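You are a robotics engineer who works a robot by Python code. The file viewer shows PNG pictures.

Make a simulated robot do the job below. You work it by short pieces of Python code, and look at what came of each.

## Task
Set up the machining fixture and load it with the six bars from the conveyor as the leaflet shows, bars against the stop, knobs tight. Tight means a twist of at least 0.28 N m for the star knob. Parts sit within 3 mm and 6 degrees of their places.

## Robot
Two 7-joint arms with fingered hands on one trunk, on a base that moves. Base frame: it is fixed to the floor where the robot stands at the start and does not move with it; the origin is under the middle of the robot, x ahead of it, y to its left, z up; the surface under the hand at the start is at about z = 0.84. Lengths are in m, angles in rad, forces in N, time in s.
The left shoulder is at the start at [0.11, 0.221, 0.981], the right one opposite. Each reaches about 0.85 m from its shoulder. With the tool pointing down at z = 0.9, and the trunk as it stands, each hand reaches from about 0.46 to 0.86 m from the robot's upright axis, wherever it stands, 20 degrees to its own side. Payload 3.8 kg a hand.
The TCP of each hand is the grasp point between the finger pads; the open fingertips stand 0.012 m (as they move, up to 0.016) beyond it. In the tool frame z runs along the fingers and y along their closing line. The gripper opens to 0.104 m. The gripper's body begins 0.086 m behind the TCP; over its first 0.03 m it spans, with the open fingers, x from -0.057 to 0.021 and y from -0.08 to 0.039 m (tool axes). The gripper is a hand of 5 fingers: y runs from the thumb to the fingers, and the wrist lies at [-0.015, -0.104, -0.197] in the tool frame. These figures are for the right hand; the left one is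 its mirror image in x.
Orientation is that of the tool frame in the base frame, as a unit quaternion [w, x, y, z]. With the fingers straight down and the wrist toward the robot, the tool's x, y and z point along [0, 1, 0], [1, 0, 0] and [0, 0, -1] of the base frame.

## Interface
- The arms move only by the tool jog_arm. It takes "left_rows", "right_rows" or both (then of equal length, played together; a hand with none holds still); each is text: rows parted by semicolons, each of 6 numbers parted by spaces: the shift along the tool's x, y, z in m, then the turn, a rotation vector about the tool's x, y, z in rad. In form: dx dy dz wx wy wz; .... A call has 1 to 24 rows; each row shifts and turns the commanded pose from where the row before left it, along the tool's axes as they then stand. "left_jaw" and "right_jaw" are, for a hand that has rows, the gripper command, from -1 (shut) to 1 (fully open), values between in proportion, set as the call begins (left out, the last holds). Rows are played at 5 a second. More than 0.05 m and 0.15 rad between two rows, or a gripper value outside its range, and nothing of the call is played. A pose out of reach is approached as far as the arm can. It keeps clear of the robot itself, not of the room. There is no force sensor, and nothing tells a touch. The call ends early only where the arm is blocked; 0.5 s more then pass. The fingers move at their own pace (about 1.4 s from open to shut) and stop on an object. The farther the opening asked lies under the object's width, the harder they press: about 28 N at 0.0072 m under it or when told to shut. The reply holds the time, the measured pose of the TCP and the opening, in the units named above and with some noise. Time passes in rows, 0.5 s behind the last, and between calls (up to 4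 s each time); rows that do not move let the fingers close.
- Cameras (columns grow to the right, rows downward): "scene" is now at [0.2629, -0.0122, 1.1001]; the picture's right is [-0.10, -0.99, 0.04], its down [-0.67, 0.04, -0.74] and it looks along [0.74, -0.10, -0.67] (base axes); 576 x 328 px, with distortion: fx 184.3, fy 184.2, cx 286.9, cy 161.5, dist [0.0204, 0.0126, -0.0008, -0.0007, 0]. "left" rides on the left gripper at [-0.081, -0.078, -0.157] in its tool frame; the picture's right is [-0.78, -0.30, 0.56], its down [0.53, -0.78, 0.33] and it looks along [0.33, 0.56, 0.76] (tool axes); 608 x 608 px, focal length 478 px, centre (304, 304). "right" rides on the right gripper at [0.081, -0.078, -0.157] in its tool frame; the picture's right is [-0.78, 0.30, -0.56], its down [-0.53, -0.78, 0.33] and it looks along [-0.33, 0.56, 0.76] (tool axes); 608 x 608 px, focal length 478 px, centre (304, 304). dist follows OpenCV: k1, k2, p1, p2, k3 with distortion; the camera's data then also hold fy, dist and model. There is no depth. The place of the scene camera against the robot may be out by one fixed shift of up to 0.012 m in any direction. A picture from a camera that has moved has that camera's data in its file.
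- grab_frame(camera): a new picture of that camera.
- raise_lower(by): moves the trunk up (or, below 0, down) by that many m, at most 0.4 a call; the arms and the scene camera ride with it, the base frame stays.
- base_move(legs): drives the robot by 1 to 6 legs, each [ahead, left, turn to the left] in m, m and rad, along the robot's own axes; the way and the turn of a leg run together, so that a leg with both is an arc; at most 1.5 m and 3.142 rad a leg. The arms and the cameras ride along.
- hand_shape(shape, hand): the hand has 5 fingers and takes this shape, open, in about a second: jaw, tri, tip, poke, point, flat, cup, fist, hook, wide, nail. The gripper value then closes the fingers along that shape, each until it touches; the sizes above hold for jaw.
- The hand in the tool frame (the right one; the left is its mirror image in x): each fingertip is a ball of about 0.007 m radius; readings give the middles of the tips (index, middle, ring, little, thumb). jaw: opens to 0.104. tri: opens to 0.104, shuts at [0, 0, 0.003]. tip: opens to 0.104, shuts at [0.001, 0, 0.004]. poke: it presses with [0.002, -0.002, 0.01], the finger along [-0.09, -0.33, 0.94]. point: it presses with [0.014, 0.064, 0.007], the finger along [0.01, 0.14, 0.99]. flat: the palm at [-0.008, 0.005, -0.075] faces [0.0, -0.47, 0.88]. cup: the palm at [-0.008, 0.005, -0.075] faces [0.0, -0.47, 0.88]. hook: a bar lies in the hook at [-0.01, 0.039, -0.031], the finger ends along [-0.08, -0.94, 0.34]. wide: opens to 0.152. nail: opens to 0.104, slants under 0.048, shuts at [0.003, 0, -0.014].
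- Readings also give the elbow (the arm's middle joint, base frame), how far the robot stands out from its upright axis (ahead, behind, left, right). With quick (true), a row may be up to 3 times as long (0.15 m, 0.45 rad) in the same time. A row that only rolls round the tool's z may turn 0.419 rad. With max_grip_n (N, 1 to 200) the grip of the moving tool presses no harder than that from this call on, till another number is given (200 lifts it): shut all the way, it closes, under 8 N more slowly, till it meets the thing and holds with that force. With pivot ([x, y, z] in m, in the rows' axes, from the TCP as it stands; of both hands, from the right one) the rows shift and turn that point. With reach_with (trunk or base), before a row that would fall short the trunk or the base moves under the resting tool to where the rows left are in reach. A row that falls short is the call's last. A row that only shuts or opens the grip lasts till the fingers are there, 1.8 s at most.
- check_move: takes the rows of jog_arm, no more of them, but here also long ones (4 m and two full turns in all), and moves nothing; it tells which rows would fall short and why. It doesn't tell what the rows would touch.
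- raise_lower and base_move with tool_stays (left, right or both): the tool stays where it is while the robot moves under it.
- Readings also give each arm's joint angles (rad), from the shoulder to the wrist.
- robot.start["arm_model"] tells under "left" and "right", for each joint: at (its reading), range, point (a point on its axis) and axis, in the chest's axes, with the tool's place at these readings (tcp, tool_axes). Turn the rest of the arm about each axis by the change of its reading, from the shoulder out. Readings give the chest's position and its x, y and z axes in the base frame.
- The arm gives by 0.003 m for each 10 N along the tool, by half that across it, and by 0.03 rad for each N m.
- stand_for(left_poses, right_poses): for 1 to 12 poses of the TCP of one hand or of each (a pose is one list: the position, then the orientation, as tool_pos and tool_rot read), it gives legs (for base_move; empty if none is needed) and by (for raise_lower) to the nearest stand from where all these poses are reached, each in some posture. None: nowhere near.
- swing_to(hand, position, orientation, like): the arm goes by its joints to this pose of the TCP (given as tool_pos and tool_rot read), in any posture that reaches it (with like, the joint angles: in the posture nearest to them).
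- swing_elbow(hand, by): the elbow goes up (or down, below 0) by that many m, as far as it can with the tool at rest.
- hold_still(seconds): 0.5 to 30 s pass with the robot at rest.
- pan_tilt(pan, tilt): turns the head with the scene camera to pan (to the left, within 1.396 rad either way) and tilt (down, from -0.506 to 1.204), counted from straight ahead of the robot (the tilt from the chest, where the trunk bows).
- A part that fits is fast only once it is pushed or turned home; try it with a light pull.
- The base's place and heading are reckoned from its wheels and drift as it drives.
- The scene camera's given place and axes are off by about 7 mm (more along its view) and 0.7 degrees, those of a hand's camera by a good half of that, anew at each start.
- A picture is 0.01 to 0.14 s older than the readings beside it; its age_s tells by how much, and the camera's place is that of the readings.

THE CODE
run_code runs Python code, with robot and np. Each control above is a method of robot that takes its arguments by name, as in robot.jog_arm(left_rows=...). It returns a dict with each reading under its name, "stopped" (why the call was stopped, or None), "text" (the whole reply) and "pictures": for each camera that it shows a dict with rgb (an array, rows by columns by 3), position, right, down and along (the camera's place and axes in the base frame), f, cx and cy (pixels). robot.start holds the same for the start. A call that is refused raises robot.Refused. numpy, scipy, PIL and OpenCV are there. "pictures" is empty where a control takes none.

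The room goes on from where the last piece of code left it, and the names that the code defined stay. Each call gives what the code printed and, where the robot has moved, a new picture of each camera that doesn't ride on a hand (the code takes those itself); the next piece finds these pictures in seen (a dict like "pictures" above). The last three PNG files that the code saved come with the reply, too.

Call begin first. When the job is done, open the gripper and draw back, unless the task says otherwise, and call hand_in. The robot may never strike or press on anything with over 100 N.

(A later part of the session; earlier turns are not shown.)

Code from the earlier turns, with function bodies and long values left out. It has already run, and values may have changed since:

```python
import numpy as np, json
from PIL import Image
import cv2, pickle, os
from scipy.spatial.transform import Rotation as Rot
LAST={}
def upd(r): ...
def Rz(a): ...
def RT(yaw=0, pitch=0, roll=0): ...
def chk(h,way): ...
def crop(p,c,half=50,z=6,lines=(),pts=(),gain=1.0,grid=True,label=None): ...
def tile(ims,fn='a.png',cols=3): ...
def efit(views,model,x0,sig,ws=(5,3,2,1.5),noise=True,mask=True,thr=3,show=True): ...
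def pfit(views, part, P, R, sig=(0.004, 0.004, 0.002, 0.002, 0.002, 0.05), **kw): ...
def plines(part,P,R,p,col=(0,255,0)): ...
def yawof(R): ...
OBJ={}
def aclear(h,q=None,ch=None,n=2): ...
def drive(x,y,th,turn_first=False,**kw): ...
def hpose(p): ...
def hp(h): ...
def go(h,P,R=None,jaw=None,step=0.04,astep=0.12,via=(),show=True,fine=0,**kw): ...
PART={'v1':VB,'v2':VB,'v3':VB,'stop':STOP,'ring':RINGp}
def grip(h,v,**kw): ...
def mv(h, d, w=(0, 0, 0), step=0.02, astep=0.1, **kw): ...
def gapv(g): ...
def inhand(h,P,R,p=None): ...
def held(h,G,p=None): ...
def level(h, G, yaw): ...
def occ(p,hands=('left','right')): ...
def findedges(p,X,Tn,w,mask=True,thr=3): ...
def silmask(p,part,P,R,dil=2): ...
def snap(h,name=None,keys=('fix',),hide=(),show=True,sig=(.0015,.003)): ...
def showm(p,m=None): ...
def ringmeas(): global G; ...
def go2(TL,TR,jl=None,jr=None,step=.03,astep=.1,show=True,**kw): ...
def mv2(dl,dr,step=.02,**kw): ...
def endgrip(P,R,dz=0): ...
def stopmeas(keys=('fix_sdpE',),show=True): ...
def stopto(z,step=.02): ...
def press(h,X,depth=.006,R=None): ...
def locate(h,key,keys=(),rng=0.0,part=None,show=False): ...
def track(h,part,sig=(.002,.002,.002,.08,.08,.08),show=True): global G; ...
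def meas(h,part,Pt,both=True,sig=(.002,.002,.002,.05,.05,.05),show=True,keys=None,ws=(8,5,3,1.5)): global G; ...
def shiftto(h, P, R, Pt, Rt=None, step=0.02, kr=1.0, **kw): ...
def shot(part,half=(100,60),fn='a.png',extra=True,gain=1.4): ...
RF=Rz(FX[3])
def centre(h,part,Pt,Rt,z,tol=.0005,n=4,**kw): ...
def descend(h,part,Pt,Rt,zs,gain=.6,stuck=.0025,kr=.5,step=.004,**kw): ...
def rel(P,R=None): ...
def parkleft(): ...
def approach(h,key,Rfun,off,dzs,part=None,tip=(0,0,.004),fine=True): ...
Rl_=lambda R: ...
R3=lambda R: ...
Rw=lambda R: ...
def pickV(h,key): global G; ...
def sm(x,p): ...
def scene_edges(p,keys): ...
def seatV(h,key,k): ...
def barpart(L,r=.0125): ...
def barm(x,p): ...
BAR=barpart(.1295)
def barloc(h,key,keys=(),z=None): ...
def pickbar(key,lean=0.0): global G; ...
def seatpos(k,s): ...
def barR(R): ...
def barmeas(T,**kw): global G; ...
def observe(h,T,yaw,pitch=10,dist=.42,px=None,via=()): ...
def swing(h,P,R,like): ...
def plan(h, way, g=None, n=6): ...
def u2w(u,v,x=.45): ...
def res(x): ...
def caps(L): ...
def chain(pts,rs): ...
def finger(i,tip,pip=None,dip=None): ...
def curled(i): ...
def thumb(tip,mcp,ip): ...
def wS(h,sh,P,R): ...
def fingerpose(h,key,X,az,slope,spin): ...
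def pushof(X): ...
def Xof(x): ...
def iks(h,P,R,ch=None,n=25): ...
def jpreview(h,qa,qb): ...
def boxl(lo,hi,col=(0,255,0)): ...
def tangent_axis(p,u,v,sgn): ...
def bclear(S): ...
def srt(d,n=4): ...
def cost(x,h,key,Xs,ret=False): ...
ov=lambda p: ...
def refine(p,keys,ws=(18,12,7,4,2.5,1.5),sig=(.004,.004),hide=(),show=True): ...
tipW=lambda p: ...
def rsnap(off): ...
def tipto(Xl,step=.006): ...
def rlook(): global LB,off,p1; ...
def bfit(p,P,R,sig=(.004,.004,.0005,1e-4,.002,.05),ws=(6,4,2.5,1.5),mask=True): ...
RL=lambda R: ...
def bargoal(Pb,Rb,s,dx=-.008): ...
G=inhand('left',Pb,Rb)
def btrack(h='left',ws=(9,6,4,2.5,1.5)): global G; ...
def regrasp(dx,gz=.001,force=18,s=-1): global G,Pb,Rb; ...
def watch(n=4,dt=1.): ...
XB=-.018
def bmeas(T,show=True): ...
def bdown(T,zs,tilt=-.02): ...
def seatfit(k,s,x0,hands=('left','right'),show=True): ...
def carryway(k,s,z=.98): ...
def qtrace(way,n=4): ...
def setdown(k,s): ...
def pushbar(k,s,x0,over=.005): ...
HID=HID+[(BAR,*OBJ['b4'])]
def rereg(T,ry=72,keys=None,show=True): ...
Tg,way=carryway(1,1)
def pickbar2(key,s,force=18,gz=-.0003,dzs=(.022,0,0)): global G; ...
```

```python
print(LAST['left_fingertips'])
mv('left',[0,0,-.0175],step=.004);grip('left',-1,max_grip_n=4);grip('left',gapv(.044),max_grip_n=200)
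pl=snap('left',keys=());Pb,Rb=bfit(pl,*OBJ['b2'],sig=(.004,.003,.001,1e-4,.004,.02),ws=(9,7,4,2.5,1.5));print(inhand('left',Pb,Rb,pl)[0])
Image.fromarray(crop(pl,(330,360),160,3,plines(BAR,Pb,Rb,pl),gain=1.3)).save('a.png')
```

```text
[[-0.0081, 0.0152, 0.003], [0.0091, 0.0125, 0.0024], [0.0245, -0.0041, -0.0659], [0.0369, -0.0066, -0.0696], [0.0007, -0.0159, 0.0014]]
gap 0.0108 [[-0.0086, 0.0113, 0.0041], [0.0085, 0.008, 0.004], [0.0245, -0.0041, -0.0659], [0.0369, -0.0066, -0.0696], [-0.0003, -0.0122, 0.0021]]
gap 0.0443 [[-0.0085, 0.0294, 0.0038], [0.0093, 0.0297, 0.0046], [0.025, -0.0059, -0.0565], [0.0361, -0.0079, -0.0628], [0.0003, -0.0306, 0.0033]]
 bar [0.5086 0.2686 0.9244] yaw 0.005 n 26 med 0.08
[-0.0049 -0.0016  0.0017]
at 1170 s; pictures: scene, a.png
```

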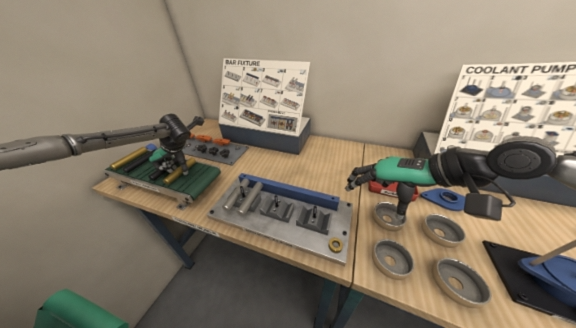

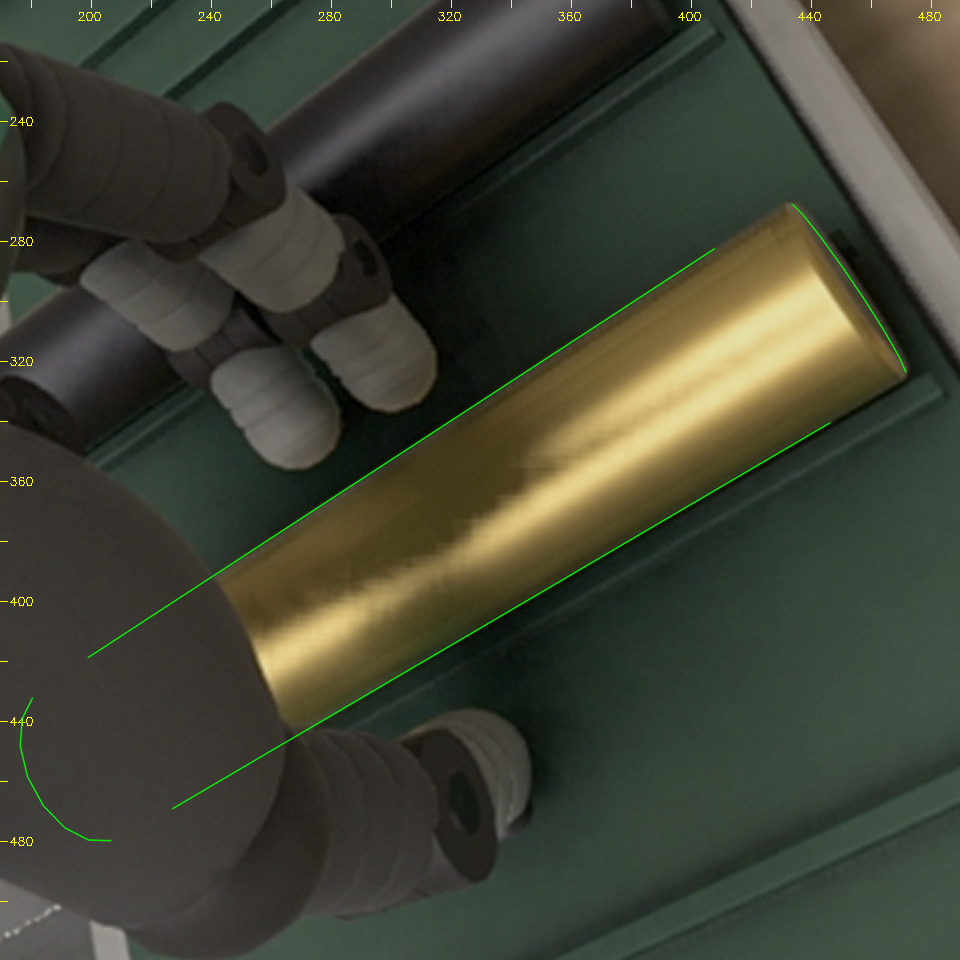

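```python
OBJ['b2']=(Pb,Rb);pickbar2('b2',1,force=17,gz=.0011,dzs=(0,0,0));upd(robot.hold_still(seconds=1.5));btrack()
```

```text
bar [0.5091 0.2687 0.9245] yaw 0.004 n 27 med 0.06
  move [ 5.5  0.5 -0.7]
 bar [0.5094 0.2694 0.9245] yaw 0.004 n 26 med 0.05
  move [ 1.  -0.5  0.1]
 bar [0.5089 0.2682 0.9248] yaw 0.003 n 25 med 0.08
  move [-1.   0.6  0.5]
gap 0.0181 [[-0.0076, 0.0152, 0.0047], [0.0089, 0.0153, 0.0037], [0.0248, -0.0067, -0.0585], [0.0355, -0.0076, -0.0639], [0.0004, -0.0186, 0.0033]]
 G [-0.5 -2.5  0.7] axis [ 1.    -0.003  0.013] P [0.5099 0.2689 0.9237] gap 0.0181 med 0.08 n 20
 G [-0.5 -2.2  1.3] axis [ 1.    -0.003 -0.004] P [0.5088 0.2702 0.9434] gap 0.0162 med 0.08 n 20
 G [-0.5 -2.1  1.5] axis [ 1.    -0.002 -0.004] P [0.5087 0.2702 0.9431] gap 0.0162 med 0.07 n 19
at 1182 s; pictures: scene, a.png
```

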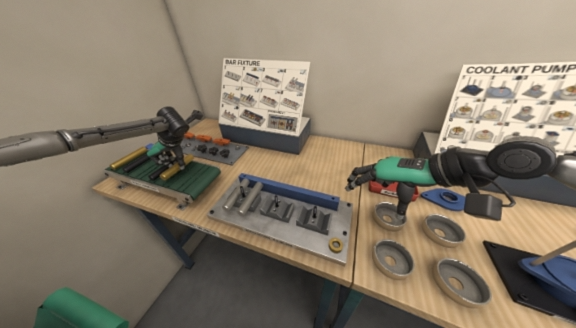

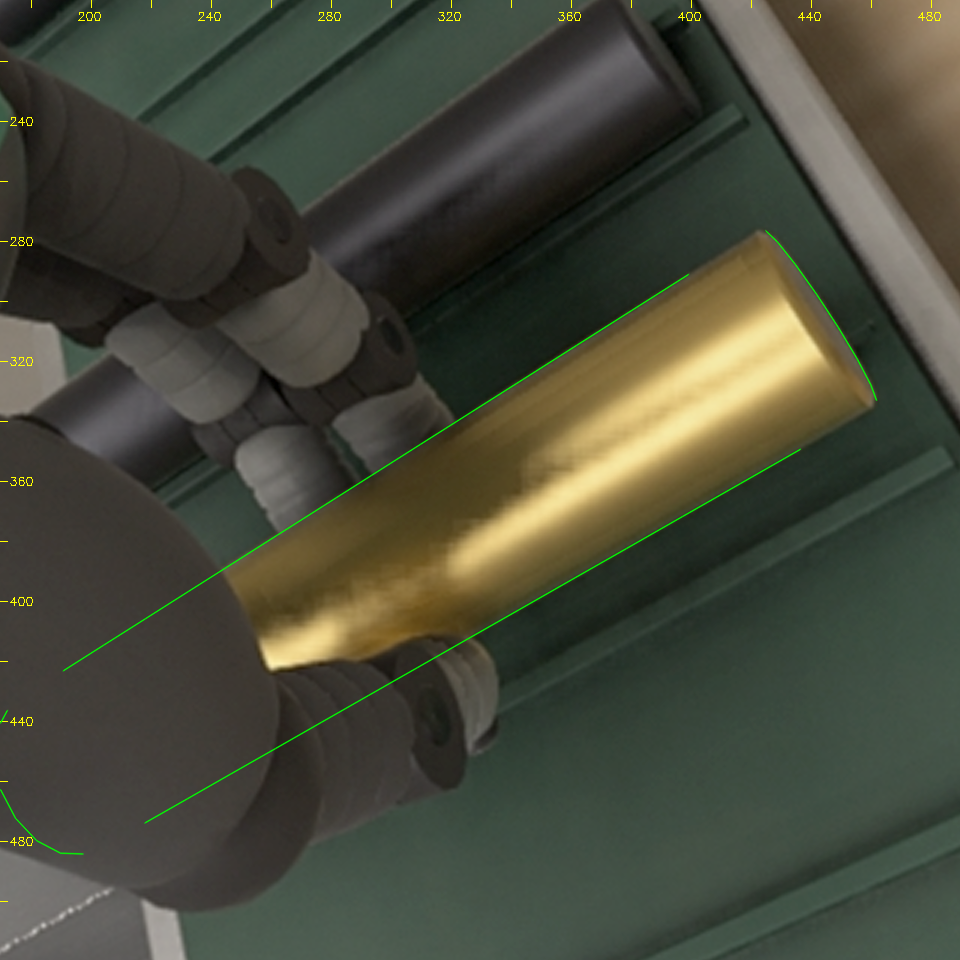

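```python
Tg,way=carryway(1,1,z=.975);go('left',*way[2],via=way[:2],step=.016)
P,R=bmeas(Tg)
if abs(R[2,0])<.2 and np.abs((P-Tg)[:2]).max()<.008:P,R=setdown(1,1)
else:shot(BAR,(150,100))
```

```text
left at [ 0.4798 -0.0908  0.978 ] err [3.2 0.1 3. ] [-0.11  0.18  0.45] gap 0.0157 q [1.944, 0.745, -2.005, 1.937, 1.429, -1.869, 2.71] [('stud3', 196), ('stud2', 203)]
 off [ 3.6  0.9 79.8] axis [ 0.999  0.034 -0.037] G [-0.9 -2.2  2.4] gap 0.0157 med 0.25 n 47
 off [ 0.9 -0.6 47.9] axis [ 0.999 -0.019 -0.026] G [-0.9 -2.1  3. ] gap 0.0152 med 0.36 n 53
 off [-0.5  0.7 21.9] axis [ 1.     0.014 -0.008] G [-1.4 -2.2  2.2] gap 0.0161 med 0.29 n 54
 off [-1.  -0.4 10.9] axis [ 1.    -0.024  0.005] G [-0.5 -2.1  2.4] gap 0.0162 med 0.26 n 52
 touch at 0.005476814449415168
 off [-0.  -0.7  6.9] axis [ 1.    -0.02   0.001] G [-0.3 -2.   2.6] gap 0.0161 med 0.35 n 49
gap 0.0169 [[-0.0087, 0.0148, 0.0034], [0.009, 0.0145, 0.0033], [0.0246, -0.0026, -0.0665], [0.0371, -0.0053, -0.0705], [-0.0005, -0.0199, 0.003]]
gap 0.0183 [[-0.0087, 0.0148, 0.0034], [0.0084, 0.0154, 0.004], [0.0251, -0.0052, -0.0641], [0.0358, -0.006, -0.0691], [-0.0003, -0.0211, 0.0034]]
gap 0.018 [[-0.0089, 0.0162, 0.004], [0.0095, 0.0161, 0.0039], [0.0251, -0.0061, -0.0601], [0.0371, -0.0066, -0.0653], [-0.0001, -0.0197, 0.0023]]
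gap 0.0318 [[-0.0082, 0.0229, 0.0032], [0.0088, 0.0243, 0.0032], [0.0252, -0.0065, -0.0561], [0.0364, -0.0087, -0.0623], [-0.0002, -0.0251, 0.0048]]
 seat off [-18.3   0.6  -0.2] axis [ 1.    -0.004  0.   ] sd [0.1 0.1 0.2] med 0.20 n 69
at 1209 s; pictures: scene, a.png
```

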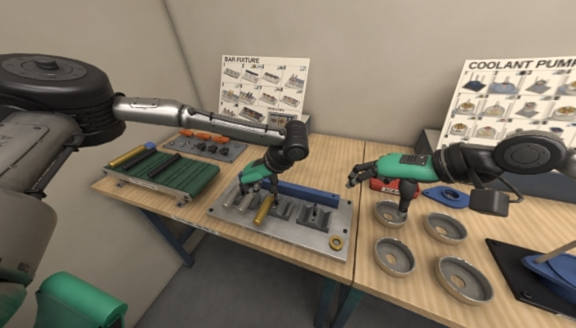

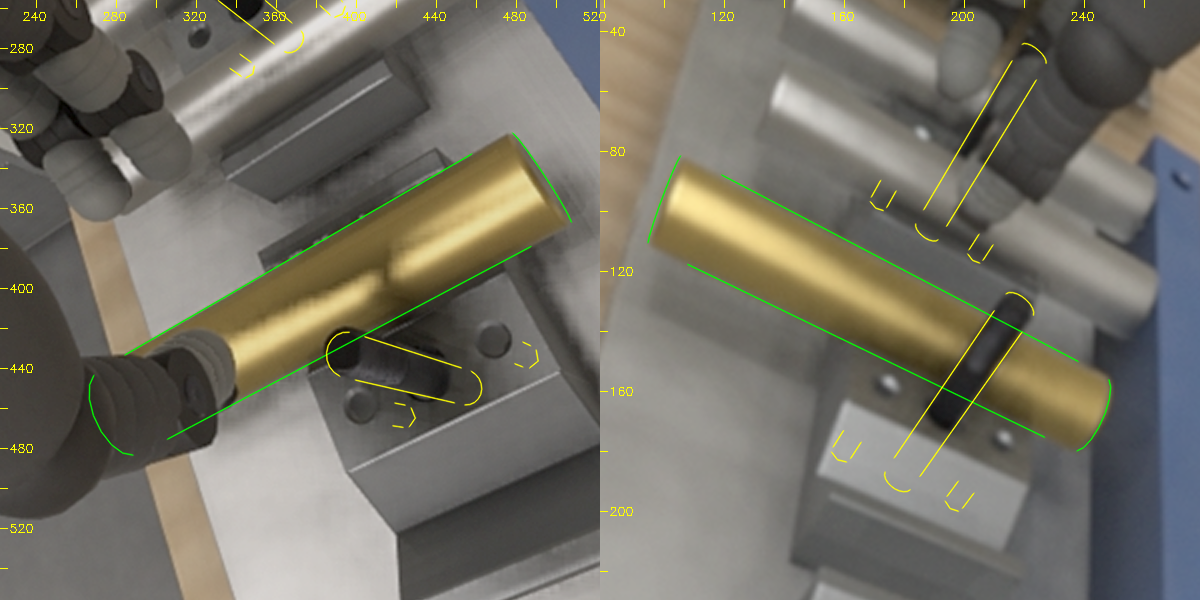

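```python
def turnpush(k,s,x0):
    y=seatpos(k,s)[1];way=[(np.array([.49,y,1.0]),RT(np.pi/2)),(np.array([.50,y,1.0]),RT(0)),(np.array([.45,y,.98]),RT(-np.pi/2))]
    go('left',*way[-1],via=way[:-1]);upd(robot.swing_elbow(hand='left',by=float(1.10-LAST['left_elbow'][2])));print(LAST['left_joint angles'],aclear('left'))
    pushbar(k,s,x0);P,R=seatfit(k,s,0);shot(BAR,(150,100))
turnpush(1,1,-.0185)
```

```text
left at [ 0.4485 -0.0921  0.9812] err [-1.5  0.9  1.2] [ 0.12 -0.05  0.03] gap 0.034 q [1.988, 1.299, -2.042, 1.932, 2.196, -1.075, -1.155] [('stud1', 194), ('stud2', 226)]
[0.613, 1.089, -0.438, 1.93, 1.768, -1.485, -0.969] [('conv', 190), ('stud1', 194)]
 pushed; off [1.  0.9 1.1] hand err [-1.1  1.   1.5] [0.009, 0.0087, 0.004] None [0.346, 1.171, -0.422, 1.979, 1.728, -1.285, -1.101]
 seat off [-0.6 -0.1  0.3] axis [ 1.    -0.    -0.007] sd [0.2 0.1 0.1] med 0.22 n 51
at 1232 s; pictures: scene, a.png
```

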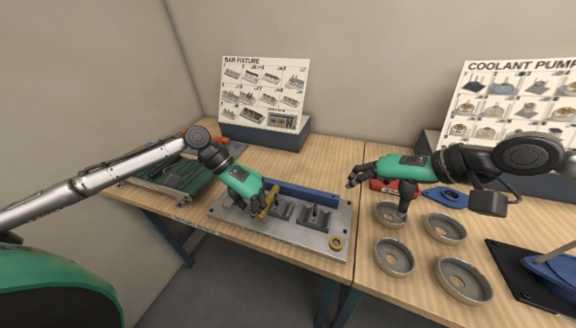

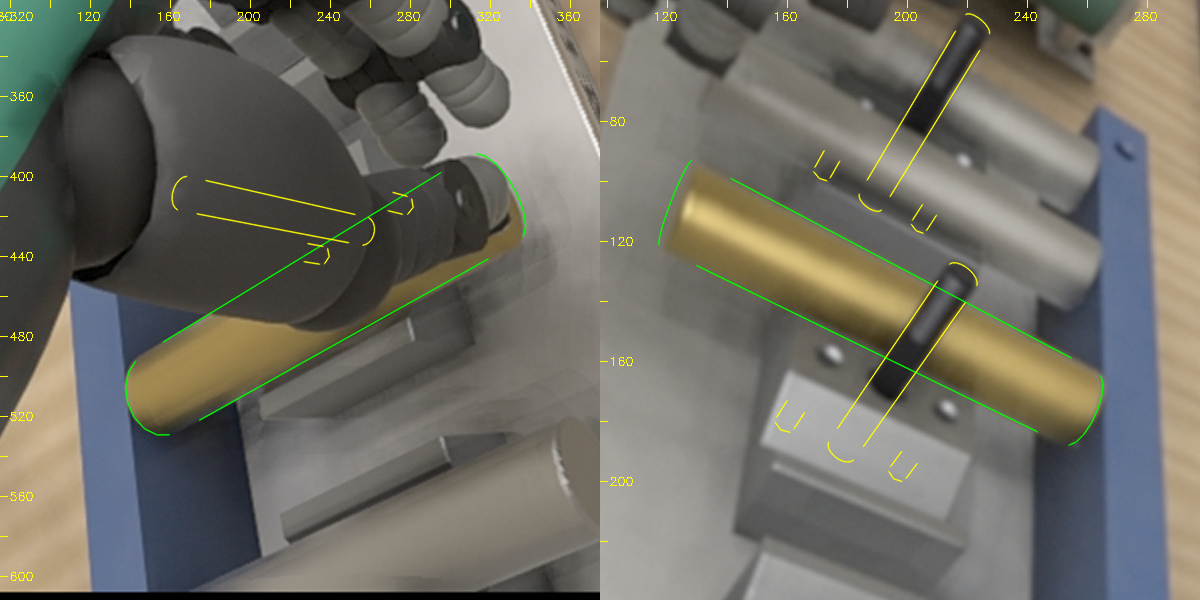

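```python
OBJ['b2']=(seatpos(1,1),RF);HID=HID+[(BAR,*OBJ['b2'])];PART['b2']=BAR
go('left',np.array([.52,-.12,1.03]),RT(-1.),via=[(np.array([.44,-.09,1.0]),RT(-np.pi/2))],jaw=gapv(.044))
drive(.041,-.12,0);rereg([.49,-.17,.89])
Pb=OBJ['b6'][0];way=[(np.array([.56,.2,1.04]),RT(0)),(np.array([.54,.38,1.02]),RT(np.pi/2)),(Pb+[0,0,.05],RT(np.pi/2))];qtrace(way);plan('left',way+[(Pb,RT(np.pi/2))],g=.044)
```

```text
left at [ 0.5218 -0.1208  1.0294] err [ 1.8 -0.8 -0.6] [-0.17  0.13 -0.06] gap 0.042 q [0.824, 0.958, -0.503, 1.904, 1.459, -1.403, -0.337] [('conv', 185), ('stud1', 220)]
 observer right [ 0.4967 -0.4022  1.0175] [('stud3', 123), ('stop', 125)] [('table', 308), ('plate', 342)] [ 1. -2.  3.]
fit [-0.0009  0.0008  0.0003 -0.0009] sd*1e3 [0.39 0.37 0.31 0.67] n 1225 med px 0.36 inl 0.78
base [ 0.0426 -0.1219 -0.0036]
   q [ 0.78  1.14 -0.46  1.94  1.01 -1.39  0.54] e 0.000
   q [ 1.03  1.08 -0.72  1.55  0.61 -1.98  1.66] e 0.000
   q [ 0.88  1.27 -0.68  1.32  0.69 -1.6   1.48] e 0.000
 plan q [ 0.81  1.25 -0.72  1.28  0.68 -1.5   1.54] err 0.0000 [('conv', -24), ('lwall', 36), ('table', 69), ('stud1', 111)] | every row is in reach
at 1243 s; pictures: scene, a.png
```

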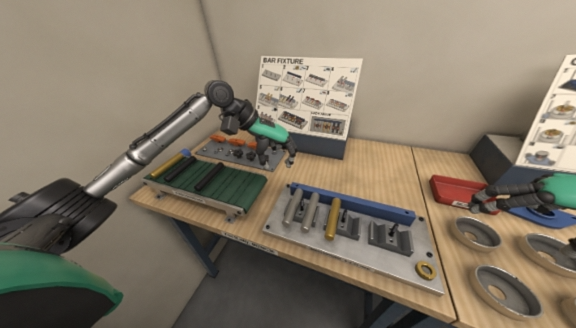

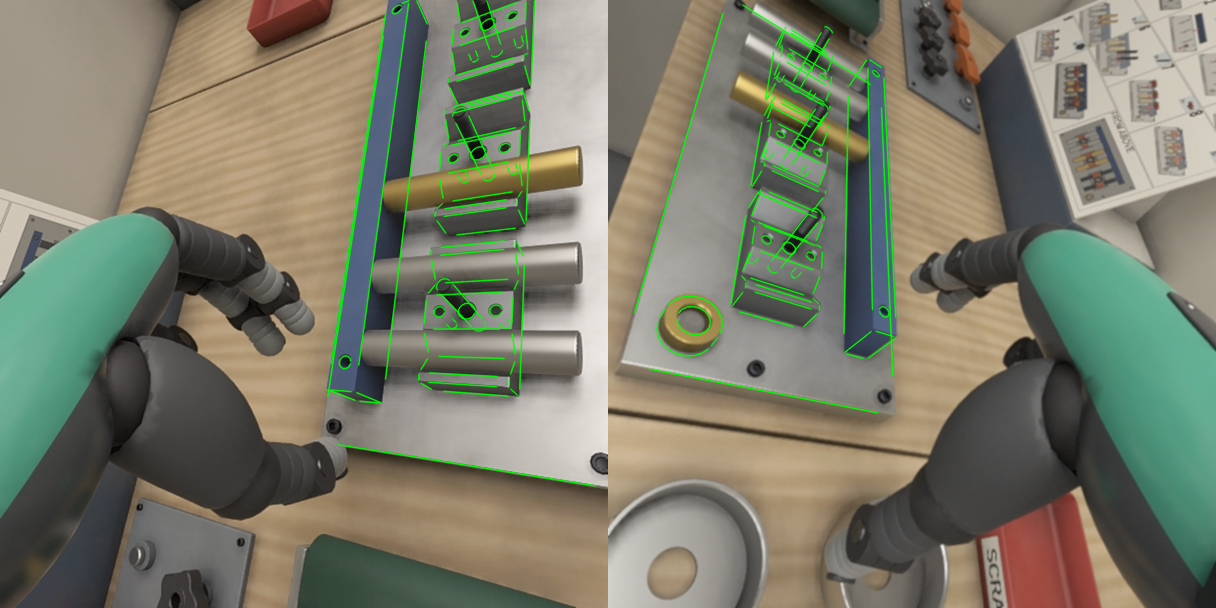

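```python
go('left',*way[-1],via=way[:-1]);print(LAST['left_elbow'])
def carryturn(k,s,z=.98):
    Tg=seatpos(k,s)+[XB,0,0];Rg=RT(-np.pi/2);P,R=hp('left');end=np.r_[Tg[:2],z]-Rg@np.array([0,-.002,0])
    return Tg,[(np.r_[P[:2],z],R),(np.r_[.53,P[1]-.08,z],RT(1.3)),(np.r_[.56,.5*(P[1]-.08)+.5*end[1],z],RT(0)),(np.r_[.50,end[1]+.05,z],RT(-1.3)),(end,Rg)]
Tg,way=carryturn(1,-1);qtrace(way);print(chk('left',way).split('\n')[0])
```

```text
left at [0.5071 0.5238 0.9746] err [ 1.1 -0.6  0.3] [ 0.08 -0.05  0.22] gap 0.042 q [0.75, 1.211, -0.483, 1.319, 0.597, -1.641, 1.436] [('lwall', 151), ('conv', 180)]
[0.2371, 0.2996, 1.1398]
   q [ 0.76  1.21 -0.48  1.32  0.59 -1.65  1.43] e 0.000
   q [ 0.7   1.23 -0.49  1.56  0.65 -1.63  1.39] e 0.000
   q [ 0.74  1.05 -0.61  1.99  0.84 -1.33  0.69] e 0.000
   q [ 0.98  0.59 -0.87  1.84  1.3  -1.34 -0.32] e 0.000
   q [ 1.03  0.45 -0.93  1.75  1.38 -1.4  -0.52] e 0.000
every row is in reach
at 1253 s; pictures: scene
```

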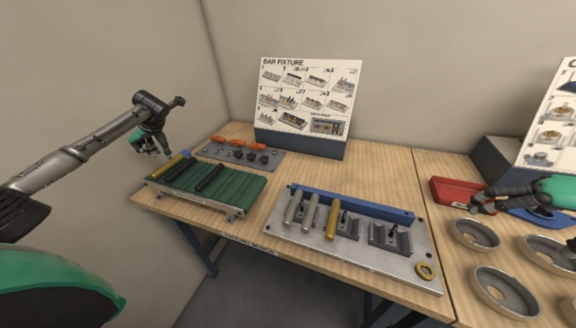

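```python
pickbar2('b6',1,force=17,gz=.0010,dzs=(.022,0,0,0));P,R=held('left',G)
if -.0005<G[0][2]<.0021 and abs(R[2,0])<.06 and abs(G[0][0])<.003:
    Tg,way=carryturn(1,-1,.978);go('left',*way[-1],via=way[:-1],step=.017,astep=.075)
    G=(G[0],G[1]@Rz(np.pi));P,R=bmeas(Tg);shot(BAR,(150,100))
    if abs(R[2,0])<.2 and np.abs((P-Tg)[:2]).max()<.008:P,R=setdown(1,-1)
```

```text
bar [0.5067 0.5241 0.9243] yaw -0.001 n 24 med 0.04
  move [ -0.3   2.3 -27.3]
 bar [0.5056 0.5239 0.9241] yaw -0.002 n 22 med 0.05
  move [  1.   -0.9 -22.1]
 bar [0.5051 0.5243 0.9235] yaw -0.003 n 22 med 0.17
  move [-1.7 -0.9 -0. ]
 bar [0.506 0.524 0.923] yaw -0.001 n 23 med 0.10
  move [ 0.3 -0.2 -0.9]
gap 0.0179 [[-0.0075, 0.0156, 0.004], [0.0091, 0.0161, 0.0041], [0.0247, -0.006, -0.0643], [0.0372, -0.0051, -0.0692], [-0.0002, -0.017, 0.0032]]
 G [ 0.3 -0.7  0. ] axis [ 1.    -0.006  0.003] P [0.5056 0.5247 0.9252] gap 0.0179 med 0.07 n 16
 G [ 0.2 -0.8 -0.5] axis [ 1.    -0.003 -0.011] P [0.505  0.5277 0.945 ] gap 0.0178 med 0.05 n 15
left at [ 0.4781 -0.1536  0.9769] err [ 1.2 -4.8 -1.1] [ 0.13 -0.03 -0.08] gap 0.0171 q [1.025, 0.431, -0.92, 1.738, 1.358, -1.403, -0.517] [('conv', 96), ('table', 156)]
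 off [-0.3 -5.  81.4] axis [ 1.    -0.008  0.007] G [-0.8 -0.6  0.9] gap 0.0171 med 0.24 n 52
 off [-1.6 -2.1 44.7] axis [0.999 0.029 0.034] G [-0.9  0.1  3. ] gap 0.017 med 0.61 n 45
 off [ 0.3  0.5 25.4] axis [ 0.999 -0.006 -0.038] G [-0.9 -1.   0.5] gap 0.017 med 0.32 n 48
 off [-0.   0.5 10.9] axis [ 0.999 -0.009 -0.035] G [-1.  -1.1  0.4] gap 0.017 med 0.22 n 46
 touch at 0.007425857153933957
 off [0.1 0.7 8.8] axis [ 1.    -0.019 -0.022] G [-0.7 -0.9  0.1] gap 0.017 med 0.16 n 44
gap 0.0171 [[-0.0086, 0.0157, 0.0038], [0.0078, 0.0163, 0.0036], [0.025, -0.0035, -0.0656], [0.0368, -0.0064, -0.0705], [0.0007, -0.0176, 0.0031]]
gap 0.0174 [[-0.0091, 0.0174, 0.0044], [0.0089, 0.0179, 0.0041], [0.0253, -0.0053, -0.0643], [0.0365, -0.0062, -0.0692], [-0.0003, -0.0178, 0.0049]]
gap 0.019 [[-0.0091, 0.0174, 0.0044], [0.0089, 0.0179, 0.0041], [0.0245, -0.0059, -0.0604], [0.0359, -0.0072, -0.0666], [0.0003, -0.017, 0.0031]]
gap 0.0338 [[-0.0088, 0.0232, 0.0038], [0.0093, 0.0244, 0.0041], [0.0254, -0.007, -0.056], [0.0367, -0.0077, -0.0618], [0.0001, -0.0244, 0.0033]]
 seat off [-18.3  -0.   -0.1] axis [ 1.    -0.006 -0.001] sd [0.1 0.1 0.1] med 0.21 n 72
at 1295 s; pictures: scene, a.png
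```

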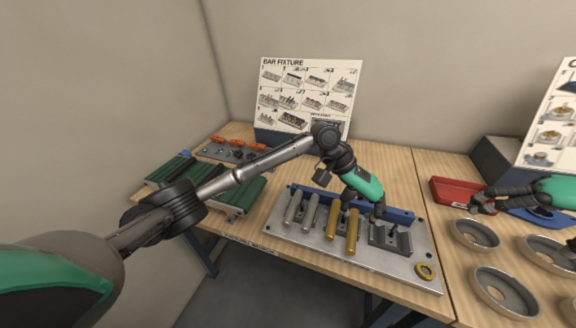

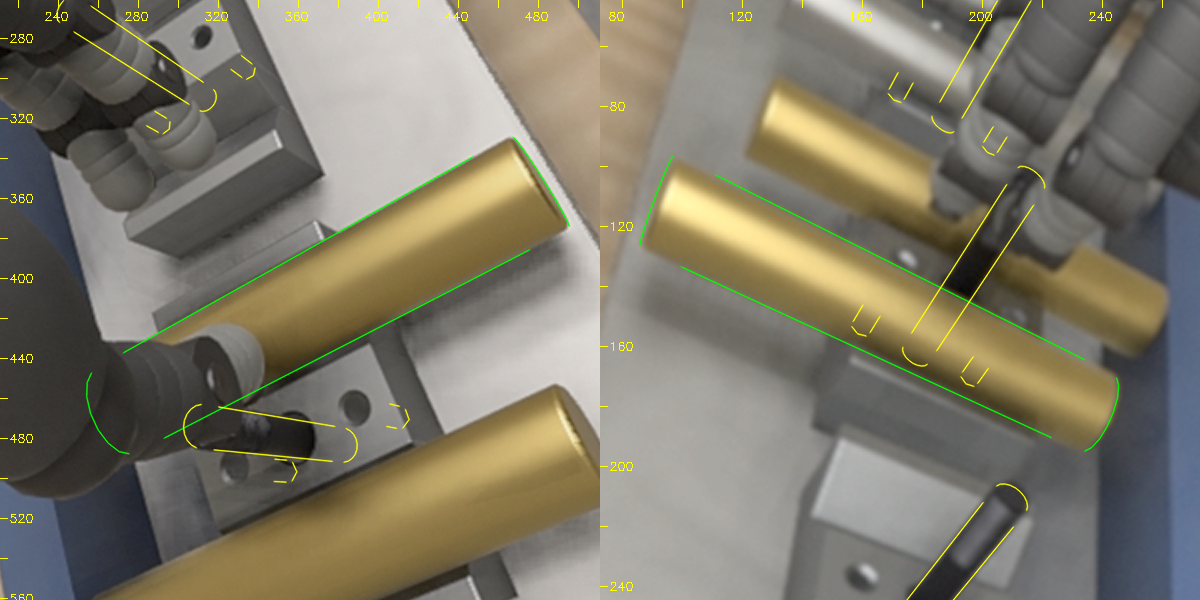

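```python
upd(robot.swing_elbow(hand='left',by=.04));print(LAST['left_joint angles'],LAST['left_elbow'],aclear('left'))
pushbar(1,-1,-.0185,over=.0055);P,R=seatfit(1,-1,0);shot(BAR,(150,100))
OBJ['b6']=(seatpos(1,-1),RF);HID=HID+[(BAR,*OBJ['b6'])];PART['b6']=BAR
Pb=OBJ['b5'][0];way=[(np.array([.44,-.15,1.0]),RT(-np.pi/2)),(np.array([.52,-.08,1.02]),RT(-1.)),(np.array([.56,.15,1.03]),RT(0)),(np.array([.54,.36,1.02]),RT(1.3)),(Pb+[0,0,.05],RT(np.pi/2))];qtrace(way)
```

```text
[1.171, 0.534, -1.141, 1.719, 1.522, -1.237, -0.525] [0.325, 0.1124, 1.1015] [('conv', 121), ('stud1', 168)]
 pushed; off [-1.1  0.3 -0.6] hand err [-3.6  0.6 -0.1] [0.0077, 0.0096, 0.0037] None [1.021, 0.661, -1.215, 1.939, 1.372, -1.093, -0.452]
 seat off [ 1.1 -0.2  0.1] axis [ 1.    -0.004 -0.003] sd [0.2 0.2 0.2] med 0.50 n 52
   q [ 1.21  0.58 -1.13  1.9   1.51 -1.25 -0.38] e 0.000
   q [ 1.24  0.74 -1.08  1.89  1.31 -1.21  0.06] e 0.000
   q [ 1.18  1.19 -0.99  1.99  1.03 -1.29  0.77] e 0.000
   q [ 1.18  1.23 -0.99  1.7   0.78 -1.78  1.6 ] e 0.000
   q [ 1.08  1.33 -1.01  1.52  0.8  -1.67  1.7 ] e 0.000
at 1310 s; pictures: scene, a.png
```

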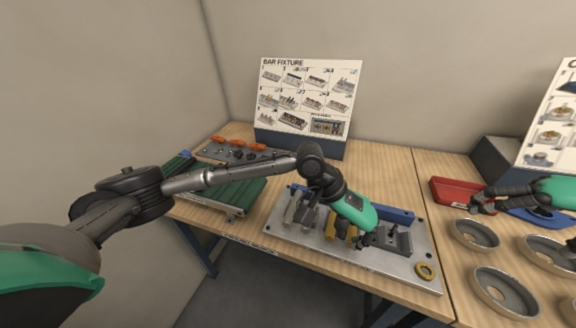

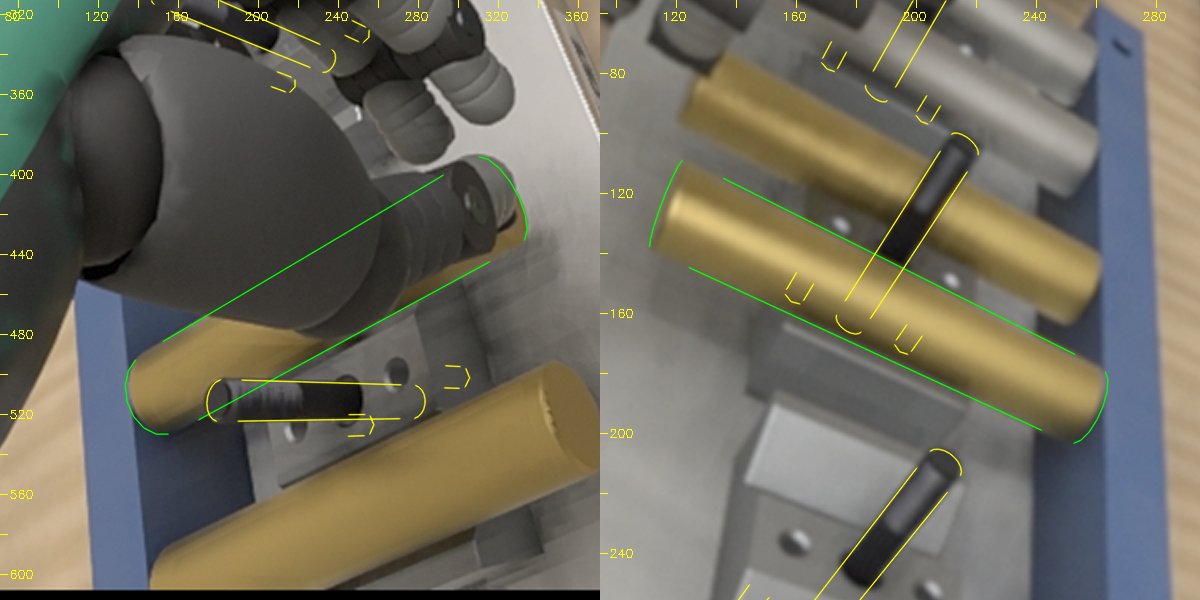

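```python
observe('right',[.49,-.28,.89],72,10,.42)
go('left',*way[-1],via=way[:-1],jaw=gapv(.044));print(LAST['left_elbow'])
Tg,way=carryturn(2,-1,.978);qtrace(way+[(Tg+[0,0,.008],RT(-np.pi/2))]);plan('left',way+[(Tg+[0,0,.008],RT(-np.pi/2))],g=.025)
```

```text
observer right [ 0.4967 -0.5122  1.0175] [('table', 152), ('plate', 186)] [('table', 303), ('plate', 399)] [ 0.  1. -2.]
left at [0.5071 0.457  0.9769] err [ 1.1 -2.3  2.6] [-0.31  0.07 -0.03] gap 0.0421 q [1.07, 1.332, -0.981, 1.527, 0.805, -1.681, 1.689] [('lwall', 163), ('conv', 192)]
[0.2357, 0.3113, 1.1702]
   q [ 1.08  1.32 -0.98  1.52  0.8  -1.68  1.68] e 0.000
   q [ 1.08  1.29 -1.    1.71  0.78 -1.66  1.63] e 0.000
   q [ 1.14  0.95 -1.09  2.    0.79 -1.37  0.98] e 0.000
   q [ 1.28  0.36 -1.23  1.64  1.3  -1.14 -0.12] e 0.000
   q [ 1.29  0.2  -1.24  1.49  1.43 -1.18 -0.39] e 0.000
   q [ 1.19  0.2  -1.31  1.44  1.37 -1.07 -0.47] e 0.000
 plan q [ 1.18  0.2  -1.31  1.44  1.37 -1.07 -0.47] err 0.0000 [('stud3', 2), ('conv', 28), ('plate', 29), ('stud2', 29)] | every row is in reach
at 1322 s; pictures: scene
```

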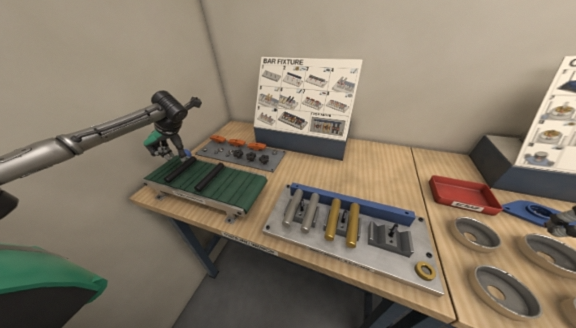

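```python
go('left',OBJ['b5'][0]+[0,.002,.022],RT(np.pi/2),step=.012)
pl=snap('left',keys=());Pb,Rb=bfit(pl,*OBJ['b5'],sig=(.003,.003,.0008,1e-4,.002,.02),ws=(7,4,2.5,1.5))
Image.fromarray(crop(pl,(360,380),160,3,plines(BAR,Pb,Rb,pl),gain=1.8)).save('a.png')
```

```text
left at [0.5043 0.463  0.9452] err [-1.7  1.8 -1.1] [ 0.41 -0.3  -0.17] gap 0.0421 q [1.011, 1.332, -1.004, 1.517, 0.787, -1.609, 1.737] [('conv', 159), ('lwall', 162)]
 bar [0.5068 0.4597 0.9246] yaw -0.023 n 15 med 0.26
at 1326 s; pictures: scene, a.png
```

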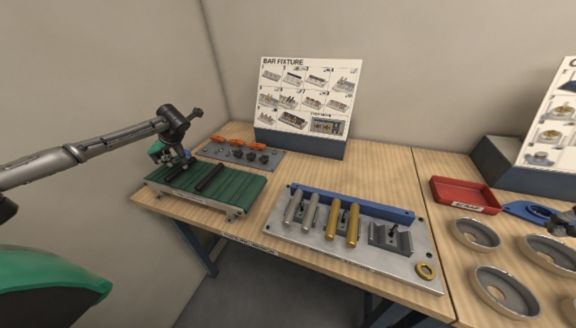

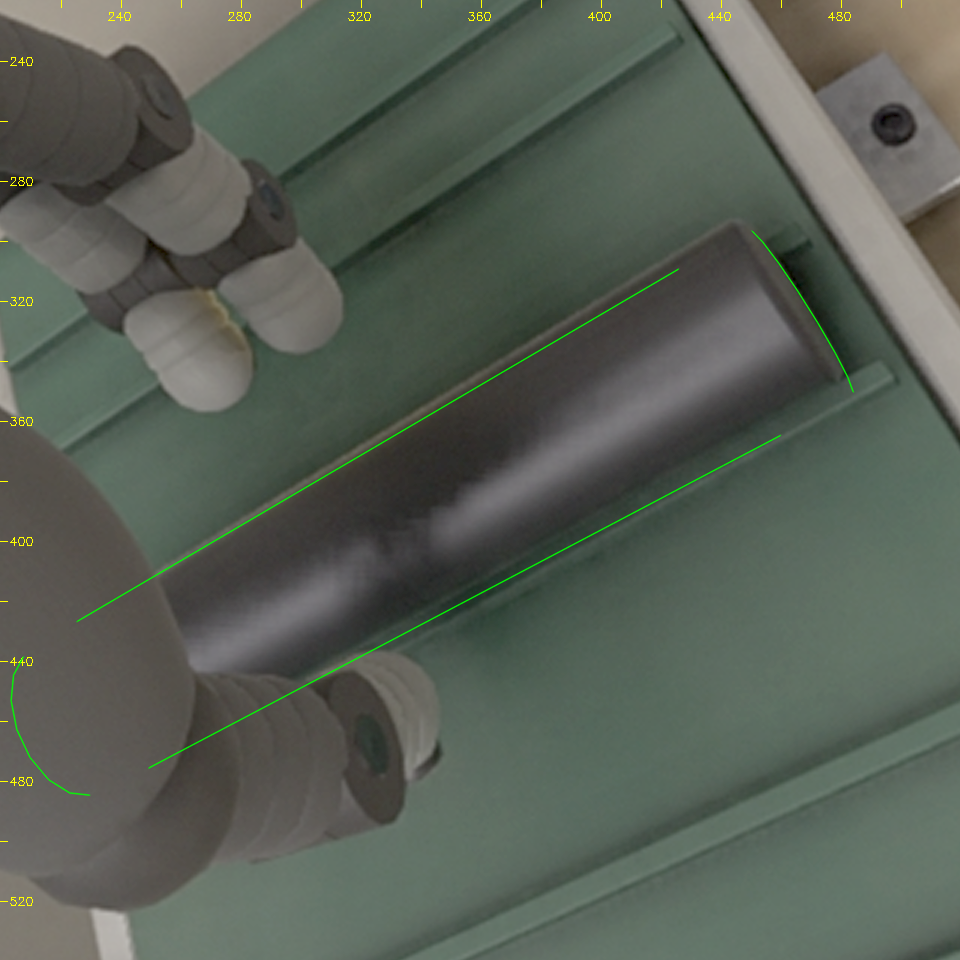

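```python
def chroma(p):
    a=cv2.GaussianBlur(p['rgb'].astype(np.float32),(0,0),.8);g=(a[...,1]-.5*(a[...,0]+a[...,2]))/(a.mean(2)+25)
    q={k:v for k,v in p.items() if k not in('sm','g','gray')};q['rgb']=np.repeat(np.clip(60+900*np.clip(g,-.05,.12),0,255).astype(np.uint8)[...,None],3,2);return q
pc=chroma(pl);print(list(pl.keys()))
```

```text
['position', 'right', 'down', 'along', 'f', 'cx', 'cy', 'age_s', 'rgb', 'raw', 'state', 'cam', 'tool', 'C0', 'Rc0', 'occ', '_sm']
at 1326 s; pictures: none, as the robot has not moved
```

```python
def chroma(p):
    a=cv2.GaussianBlur(p['rgb'].astype(np.float32),(0,0),.7);g=(a[...,1]-.5*(a[...,0]+a[...,2]))/(a.mean(2)+15)
    q={k:v for k,v in p.items() if k!='_sm'};q['rgb']=np.repeat(np.clip(60+700*np.clip(g,-.05,.2),0,255).astype(np.uint8)[...,None],3,2);return q
pc=chroma(pl);Pb,Rb=bfit(pc,*OBJ['b5'],sig=(.003,.003,.0008,1e-4,.002,.005),ws=(7,4,2.5,1.5))
tile([crop(pc,(360,380),150,2,plines(BAR,Pb,Rb,pl)),crop(pl,(360,380),150,2,plines(BAR,Pb,Rb,pl),gain=1.8)])
```

```text
bar [0.5071 0.4612 0.9245] yaw -0.001 n 21 med 0.19
at 1326 s; pictures: a.png
```

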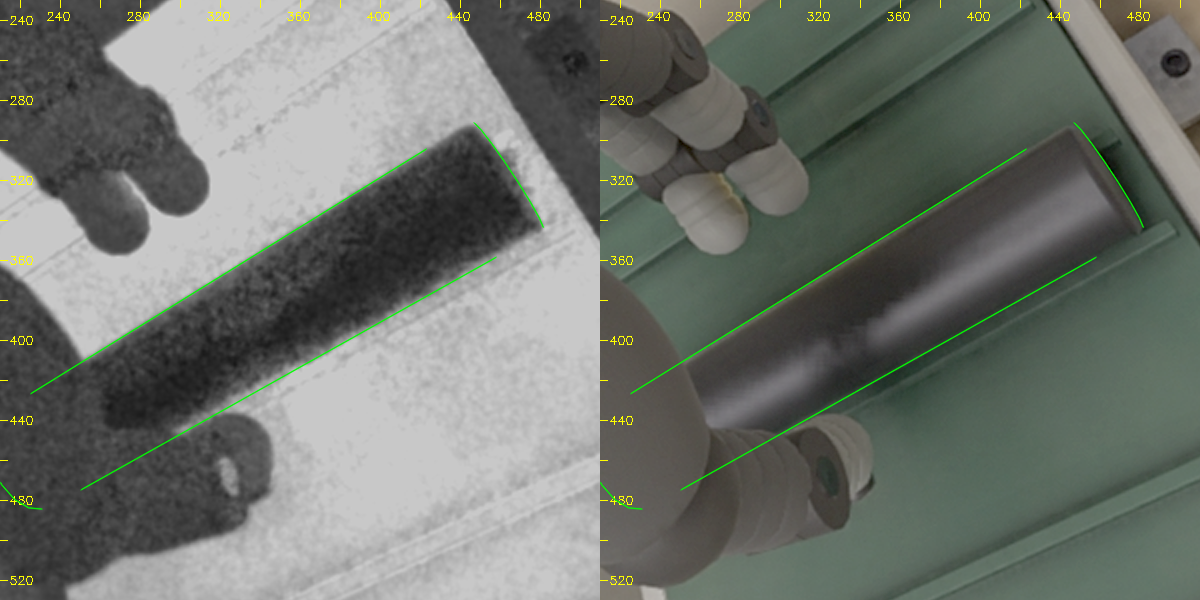

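```python
def pickblack(key,s,force=17,gz=.0010,dzs=(0,0,0)):
    global G
    Pb,Rb=OBJ[key]
    for dz in dzs:
        pl=snap('left',keys=());Pb,Rb=bfit(chroma(pl),np.r_[Pb[:2],.9237],np.eye(3),sig=(.002,.003,.0003,1e-4,.002,.004),ws=(7,4,2.5,1.5));Rg=RT(s*np.pi/2)
        T=Pb+[-.0005,0,0]-Rg@[0,-.002,gz]+[0,0,dz];e=T-hpose(pl)[0];print('  move',np.round(e*1e3,1))
        if np.linalg.norm(e)>.03 and dz==0:raise Exception('too far')
        if np.linalg.norm(e)>.0009:mv('left',e,Rot.from_matrix(Rg@hpose(pl)[1].T).as_rotvec(),step=.008)
    grip('left',-1,max_grip_n=force);G=inhand('left',Pb,Rb)
    mv('left',[0,0,.02],step=.005);p=snap('left',keys=());P,R=held('left',G,p)
    P,R=pfit([chroma(p)],BAR,P,R,sig=(.002,.002,.001,1e-4,.05,.03),ws=(12,8,5,3,1.5),noise=False,show=False);R=barR(R);G=inhand('left',P,R,p)
    print(' G',np.round(G[0]*1e3,1),'axis',np.round(R[:,0],3),P,LAST['left_fingertips'],'med %.2f n %d'%(np.median(np.abs(efit.r)),len(efit.r)))
    Image.fromarray(crop(p,(330,360),160,3,plines(BAR,P,R,p),gain=1.7)).save('a.png');return P,R
OBJ['b5']=(Pb,Rb);P,R=pickblack('b5',1)
```

```text
bar [0.5068 0.4615 0.9238] yaw -0.002 n 22 med 0.27
  move [  2.    0.6 -20.7]
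 bar [0.5073 0.4615 0.9237] yaw -0.001 n 24 med 0.34
  move [ 0.5 -1.2  1.6]
 bar [0.5078 0.4615 0.9238] yaw -0.001 n 24 med 0.31
  move [-0.1  0.9 -0.7]
gap 0.0184 [[-0.0085, 0.015, 0.0039], [0.0087, 0.0156, 0.0043], [0.0246, -0.0055, -0.0644], [0.0367, -0.0061, -0.07], [-0.0003, -0.0187, 0.0031]]
 G [ 0.2 -2.   0.3] axis [1.    0.    0.019] [0.5076 0.4619 0.945 ] [[-0.0077, 0.015, 0.0038], [0.0087, 0.0156, 0.0043], [0.025, -0.0045, -0.0646], [0.0367, -0.0061, -0.07], [-0.0003, -0.0187, 0.0031]] med 0.14 n 18
at 1337 s; pictures: scene, a.png
```

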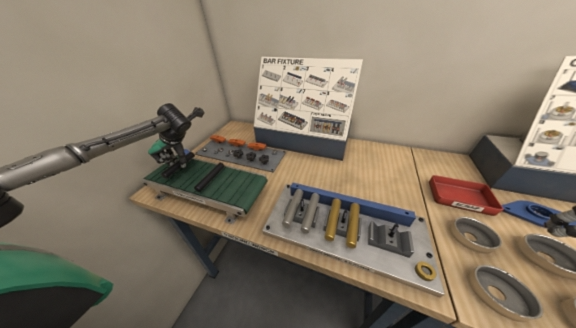

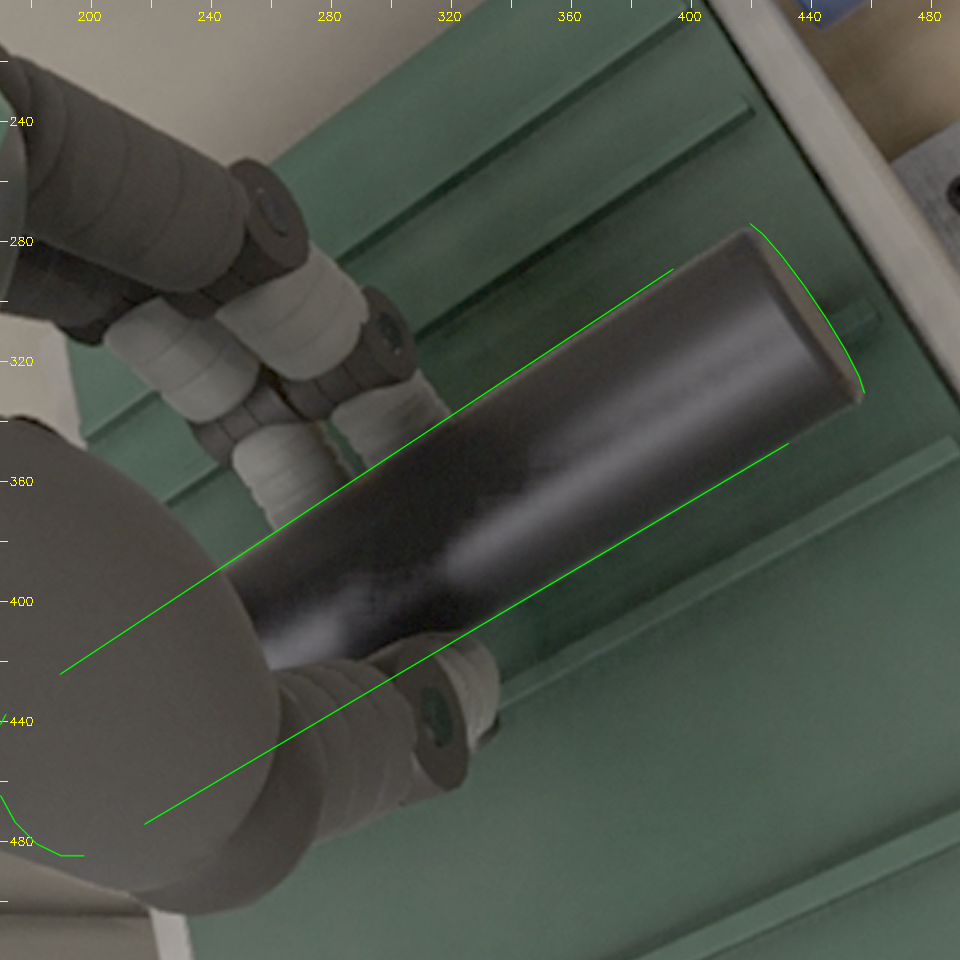

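```python
Tg,way=carryturn(2,-1,.978);go('left',*way[-1],via=way[:-1],step=.017,astep=.075)
G=(G[0],G[1]@Rz(np.pi));P,R=bmeas(Tg);shot(BAR,(150,100))
if abs(R[2,0])<.2 and np.abs((P-Tg)[:2]).max()<.008:P,R=setdown(2,-1)
```

```text
left at [ 0.4773 -0.27    0.9811] err [ 0.6 -1.1  3.1] [-0.17 -0.02 -0.01] gap 0.018 q [1.292, 0.19, -1.236, 1.492, 1.422, -1.182, -0.384] [('conv', 120), ('stud1', 175)]
 off [-0.1 -1.8 84.1] axis [ 1.     0.013 -0.004] G [ 0.2 -1.8 -0. ] gap 0.018 med 0.23 n 39
 off [ 0.   0.5 48.1] axis [ 1.    -0.008  0.006] G [ 0.2 -2.1 -0.1] gap 0.0181 med 0.66 n 44
 off [-0.2 -0.6 23. ] axis [ 1.     0.005 -0.018] G [-0.1 -2.3 -0.3] gap 0.0181 med 0.42 n 41
 off [0.4 0.  9.8] axis [ 0.999  0.045 -0.017] G [ 0.  -2.4 -0.2] gap 0.0182 med 0.44 n 42
 touch at 0.008084969318775448
 off [-0.2  0.6  8.7] axis [ 1.     0.001 -0.014] G [ 0.1 -2.4 -0.2] gap 0.0181 med 0.60 n 42
gap 0.0182 [[-0.0077, 0.0152, 0.0034], [0.0094, 0.0149, 0.0033], [0.025, -0.0045, -0.0646], [0.0367, -0.0061, -0.07], [-0.0002, -0.0201, 0.0027]]
gap 0.0198 [[-0.0088, 0.0161, 0.0037], [0.008, 0.0156, 0.0036], [0.0254, -0.0054, -0.0638], [0.0362, -0.0061, -0.0694], [-0.0002, -0.0201, 0.0027]]
gap 0.0191 [[-0.0088, 0.0161, 0.0037], [0.008, 0.0156, 0.0036], [0.025, -0.0059, -0.0603], [0.0361, -0.0078, -0.0653], [-0.0002, -0.0201, 0.0027]]
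gap 0.0339 [[-0.0089, 0.0225, 0.004], [0.0093, 0.0235, 0.0041], [0.0251, -0.0068, -0.0559], [0.0372, -0.0081, -0.0622], [0.0, -0.0253, 0.003]]
 seat off [-18.3  -0.3  -0.8] axis [ 1.     0.004 -0.016] sd [0.1 0.1 0.1] med 0.42 n 52
at 1368 s; pictures: scene, a.png
```

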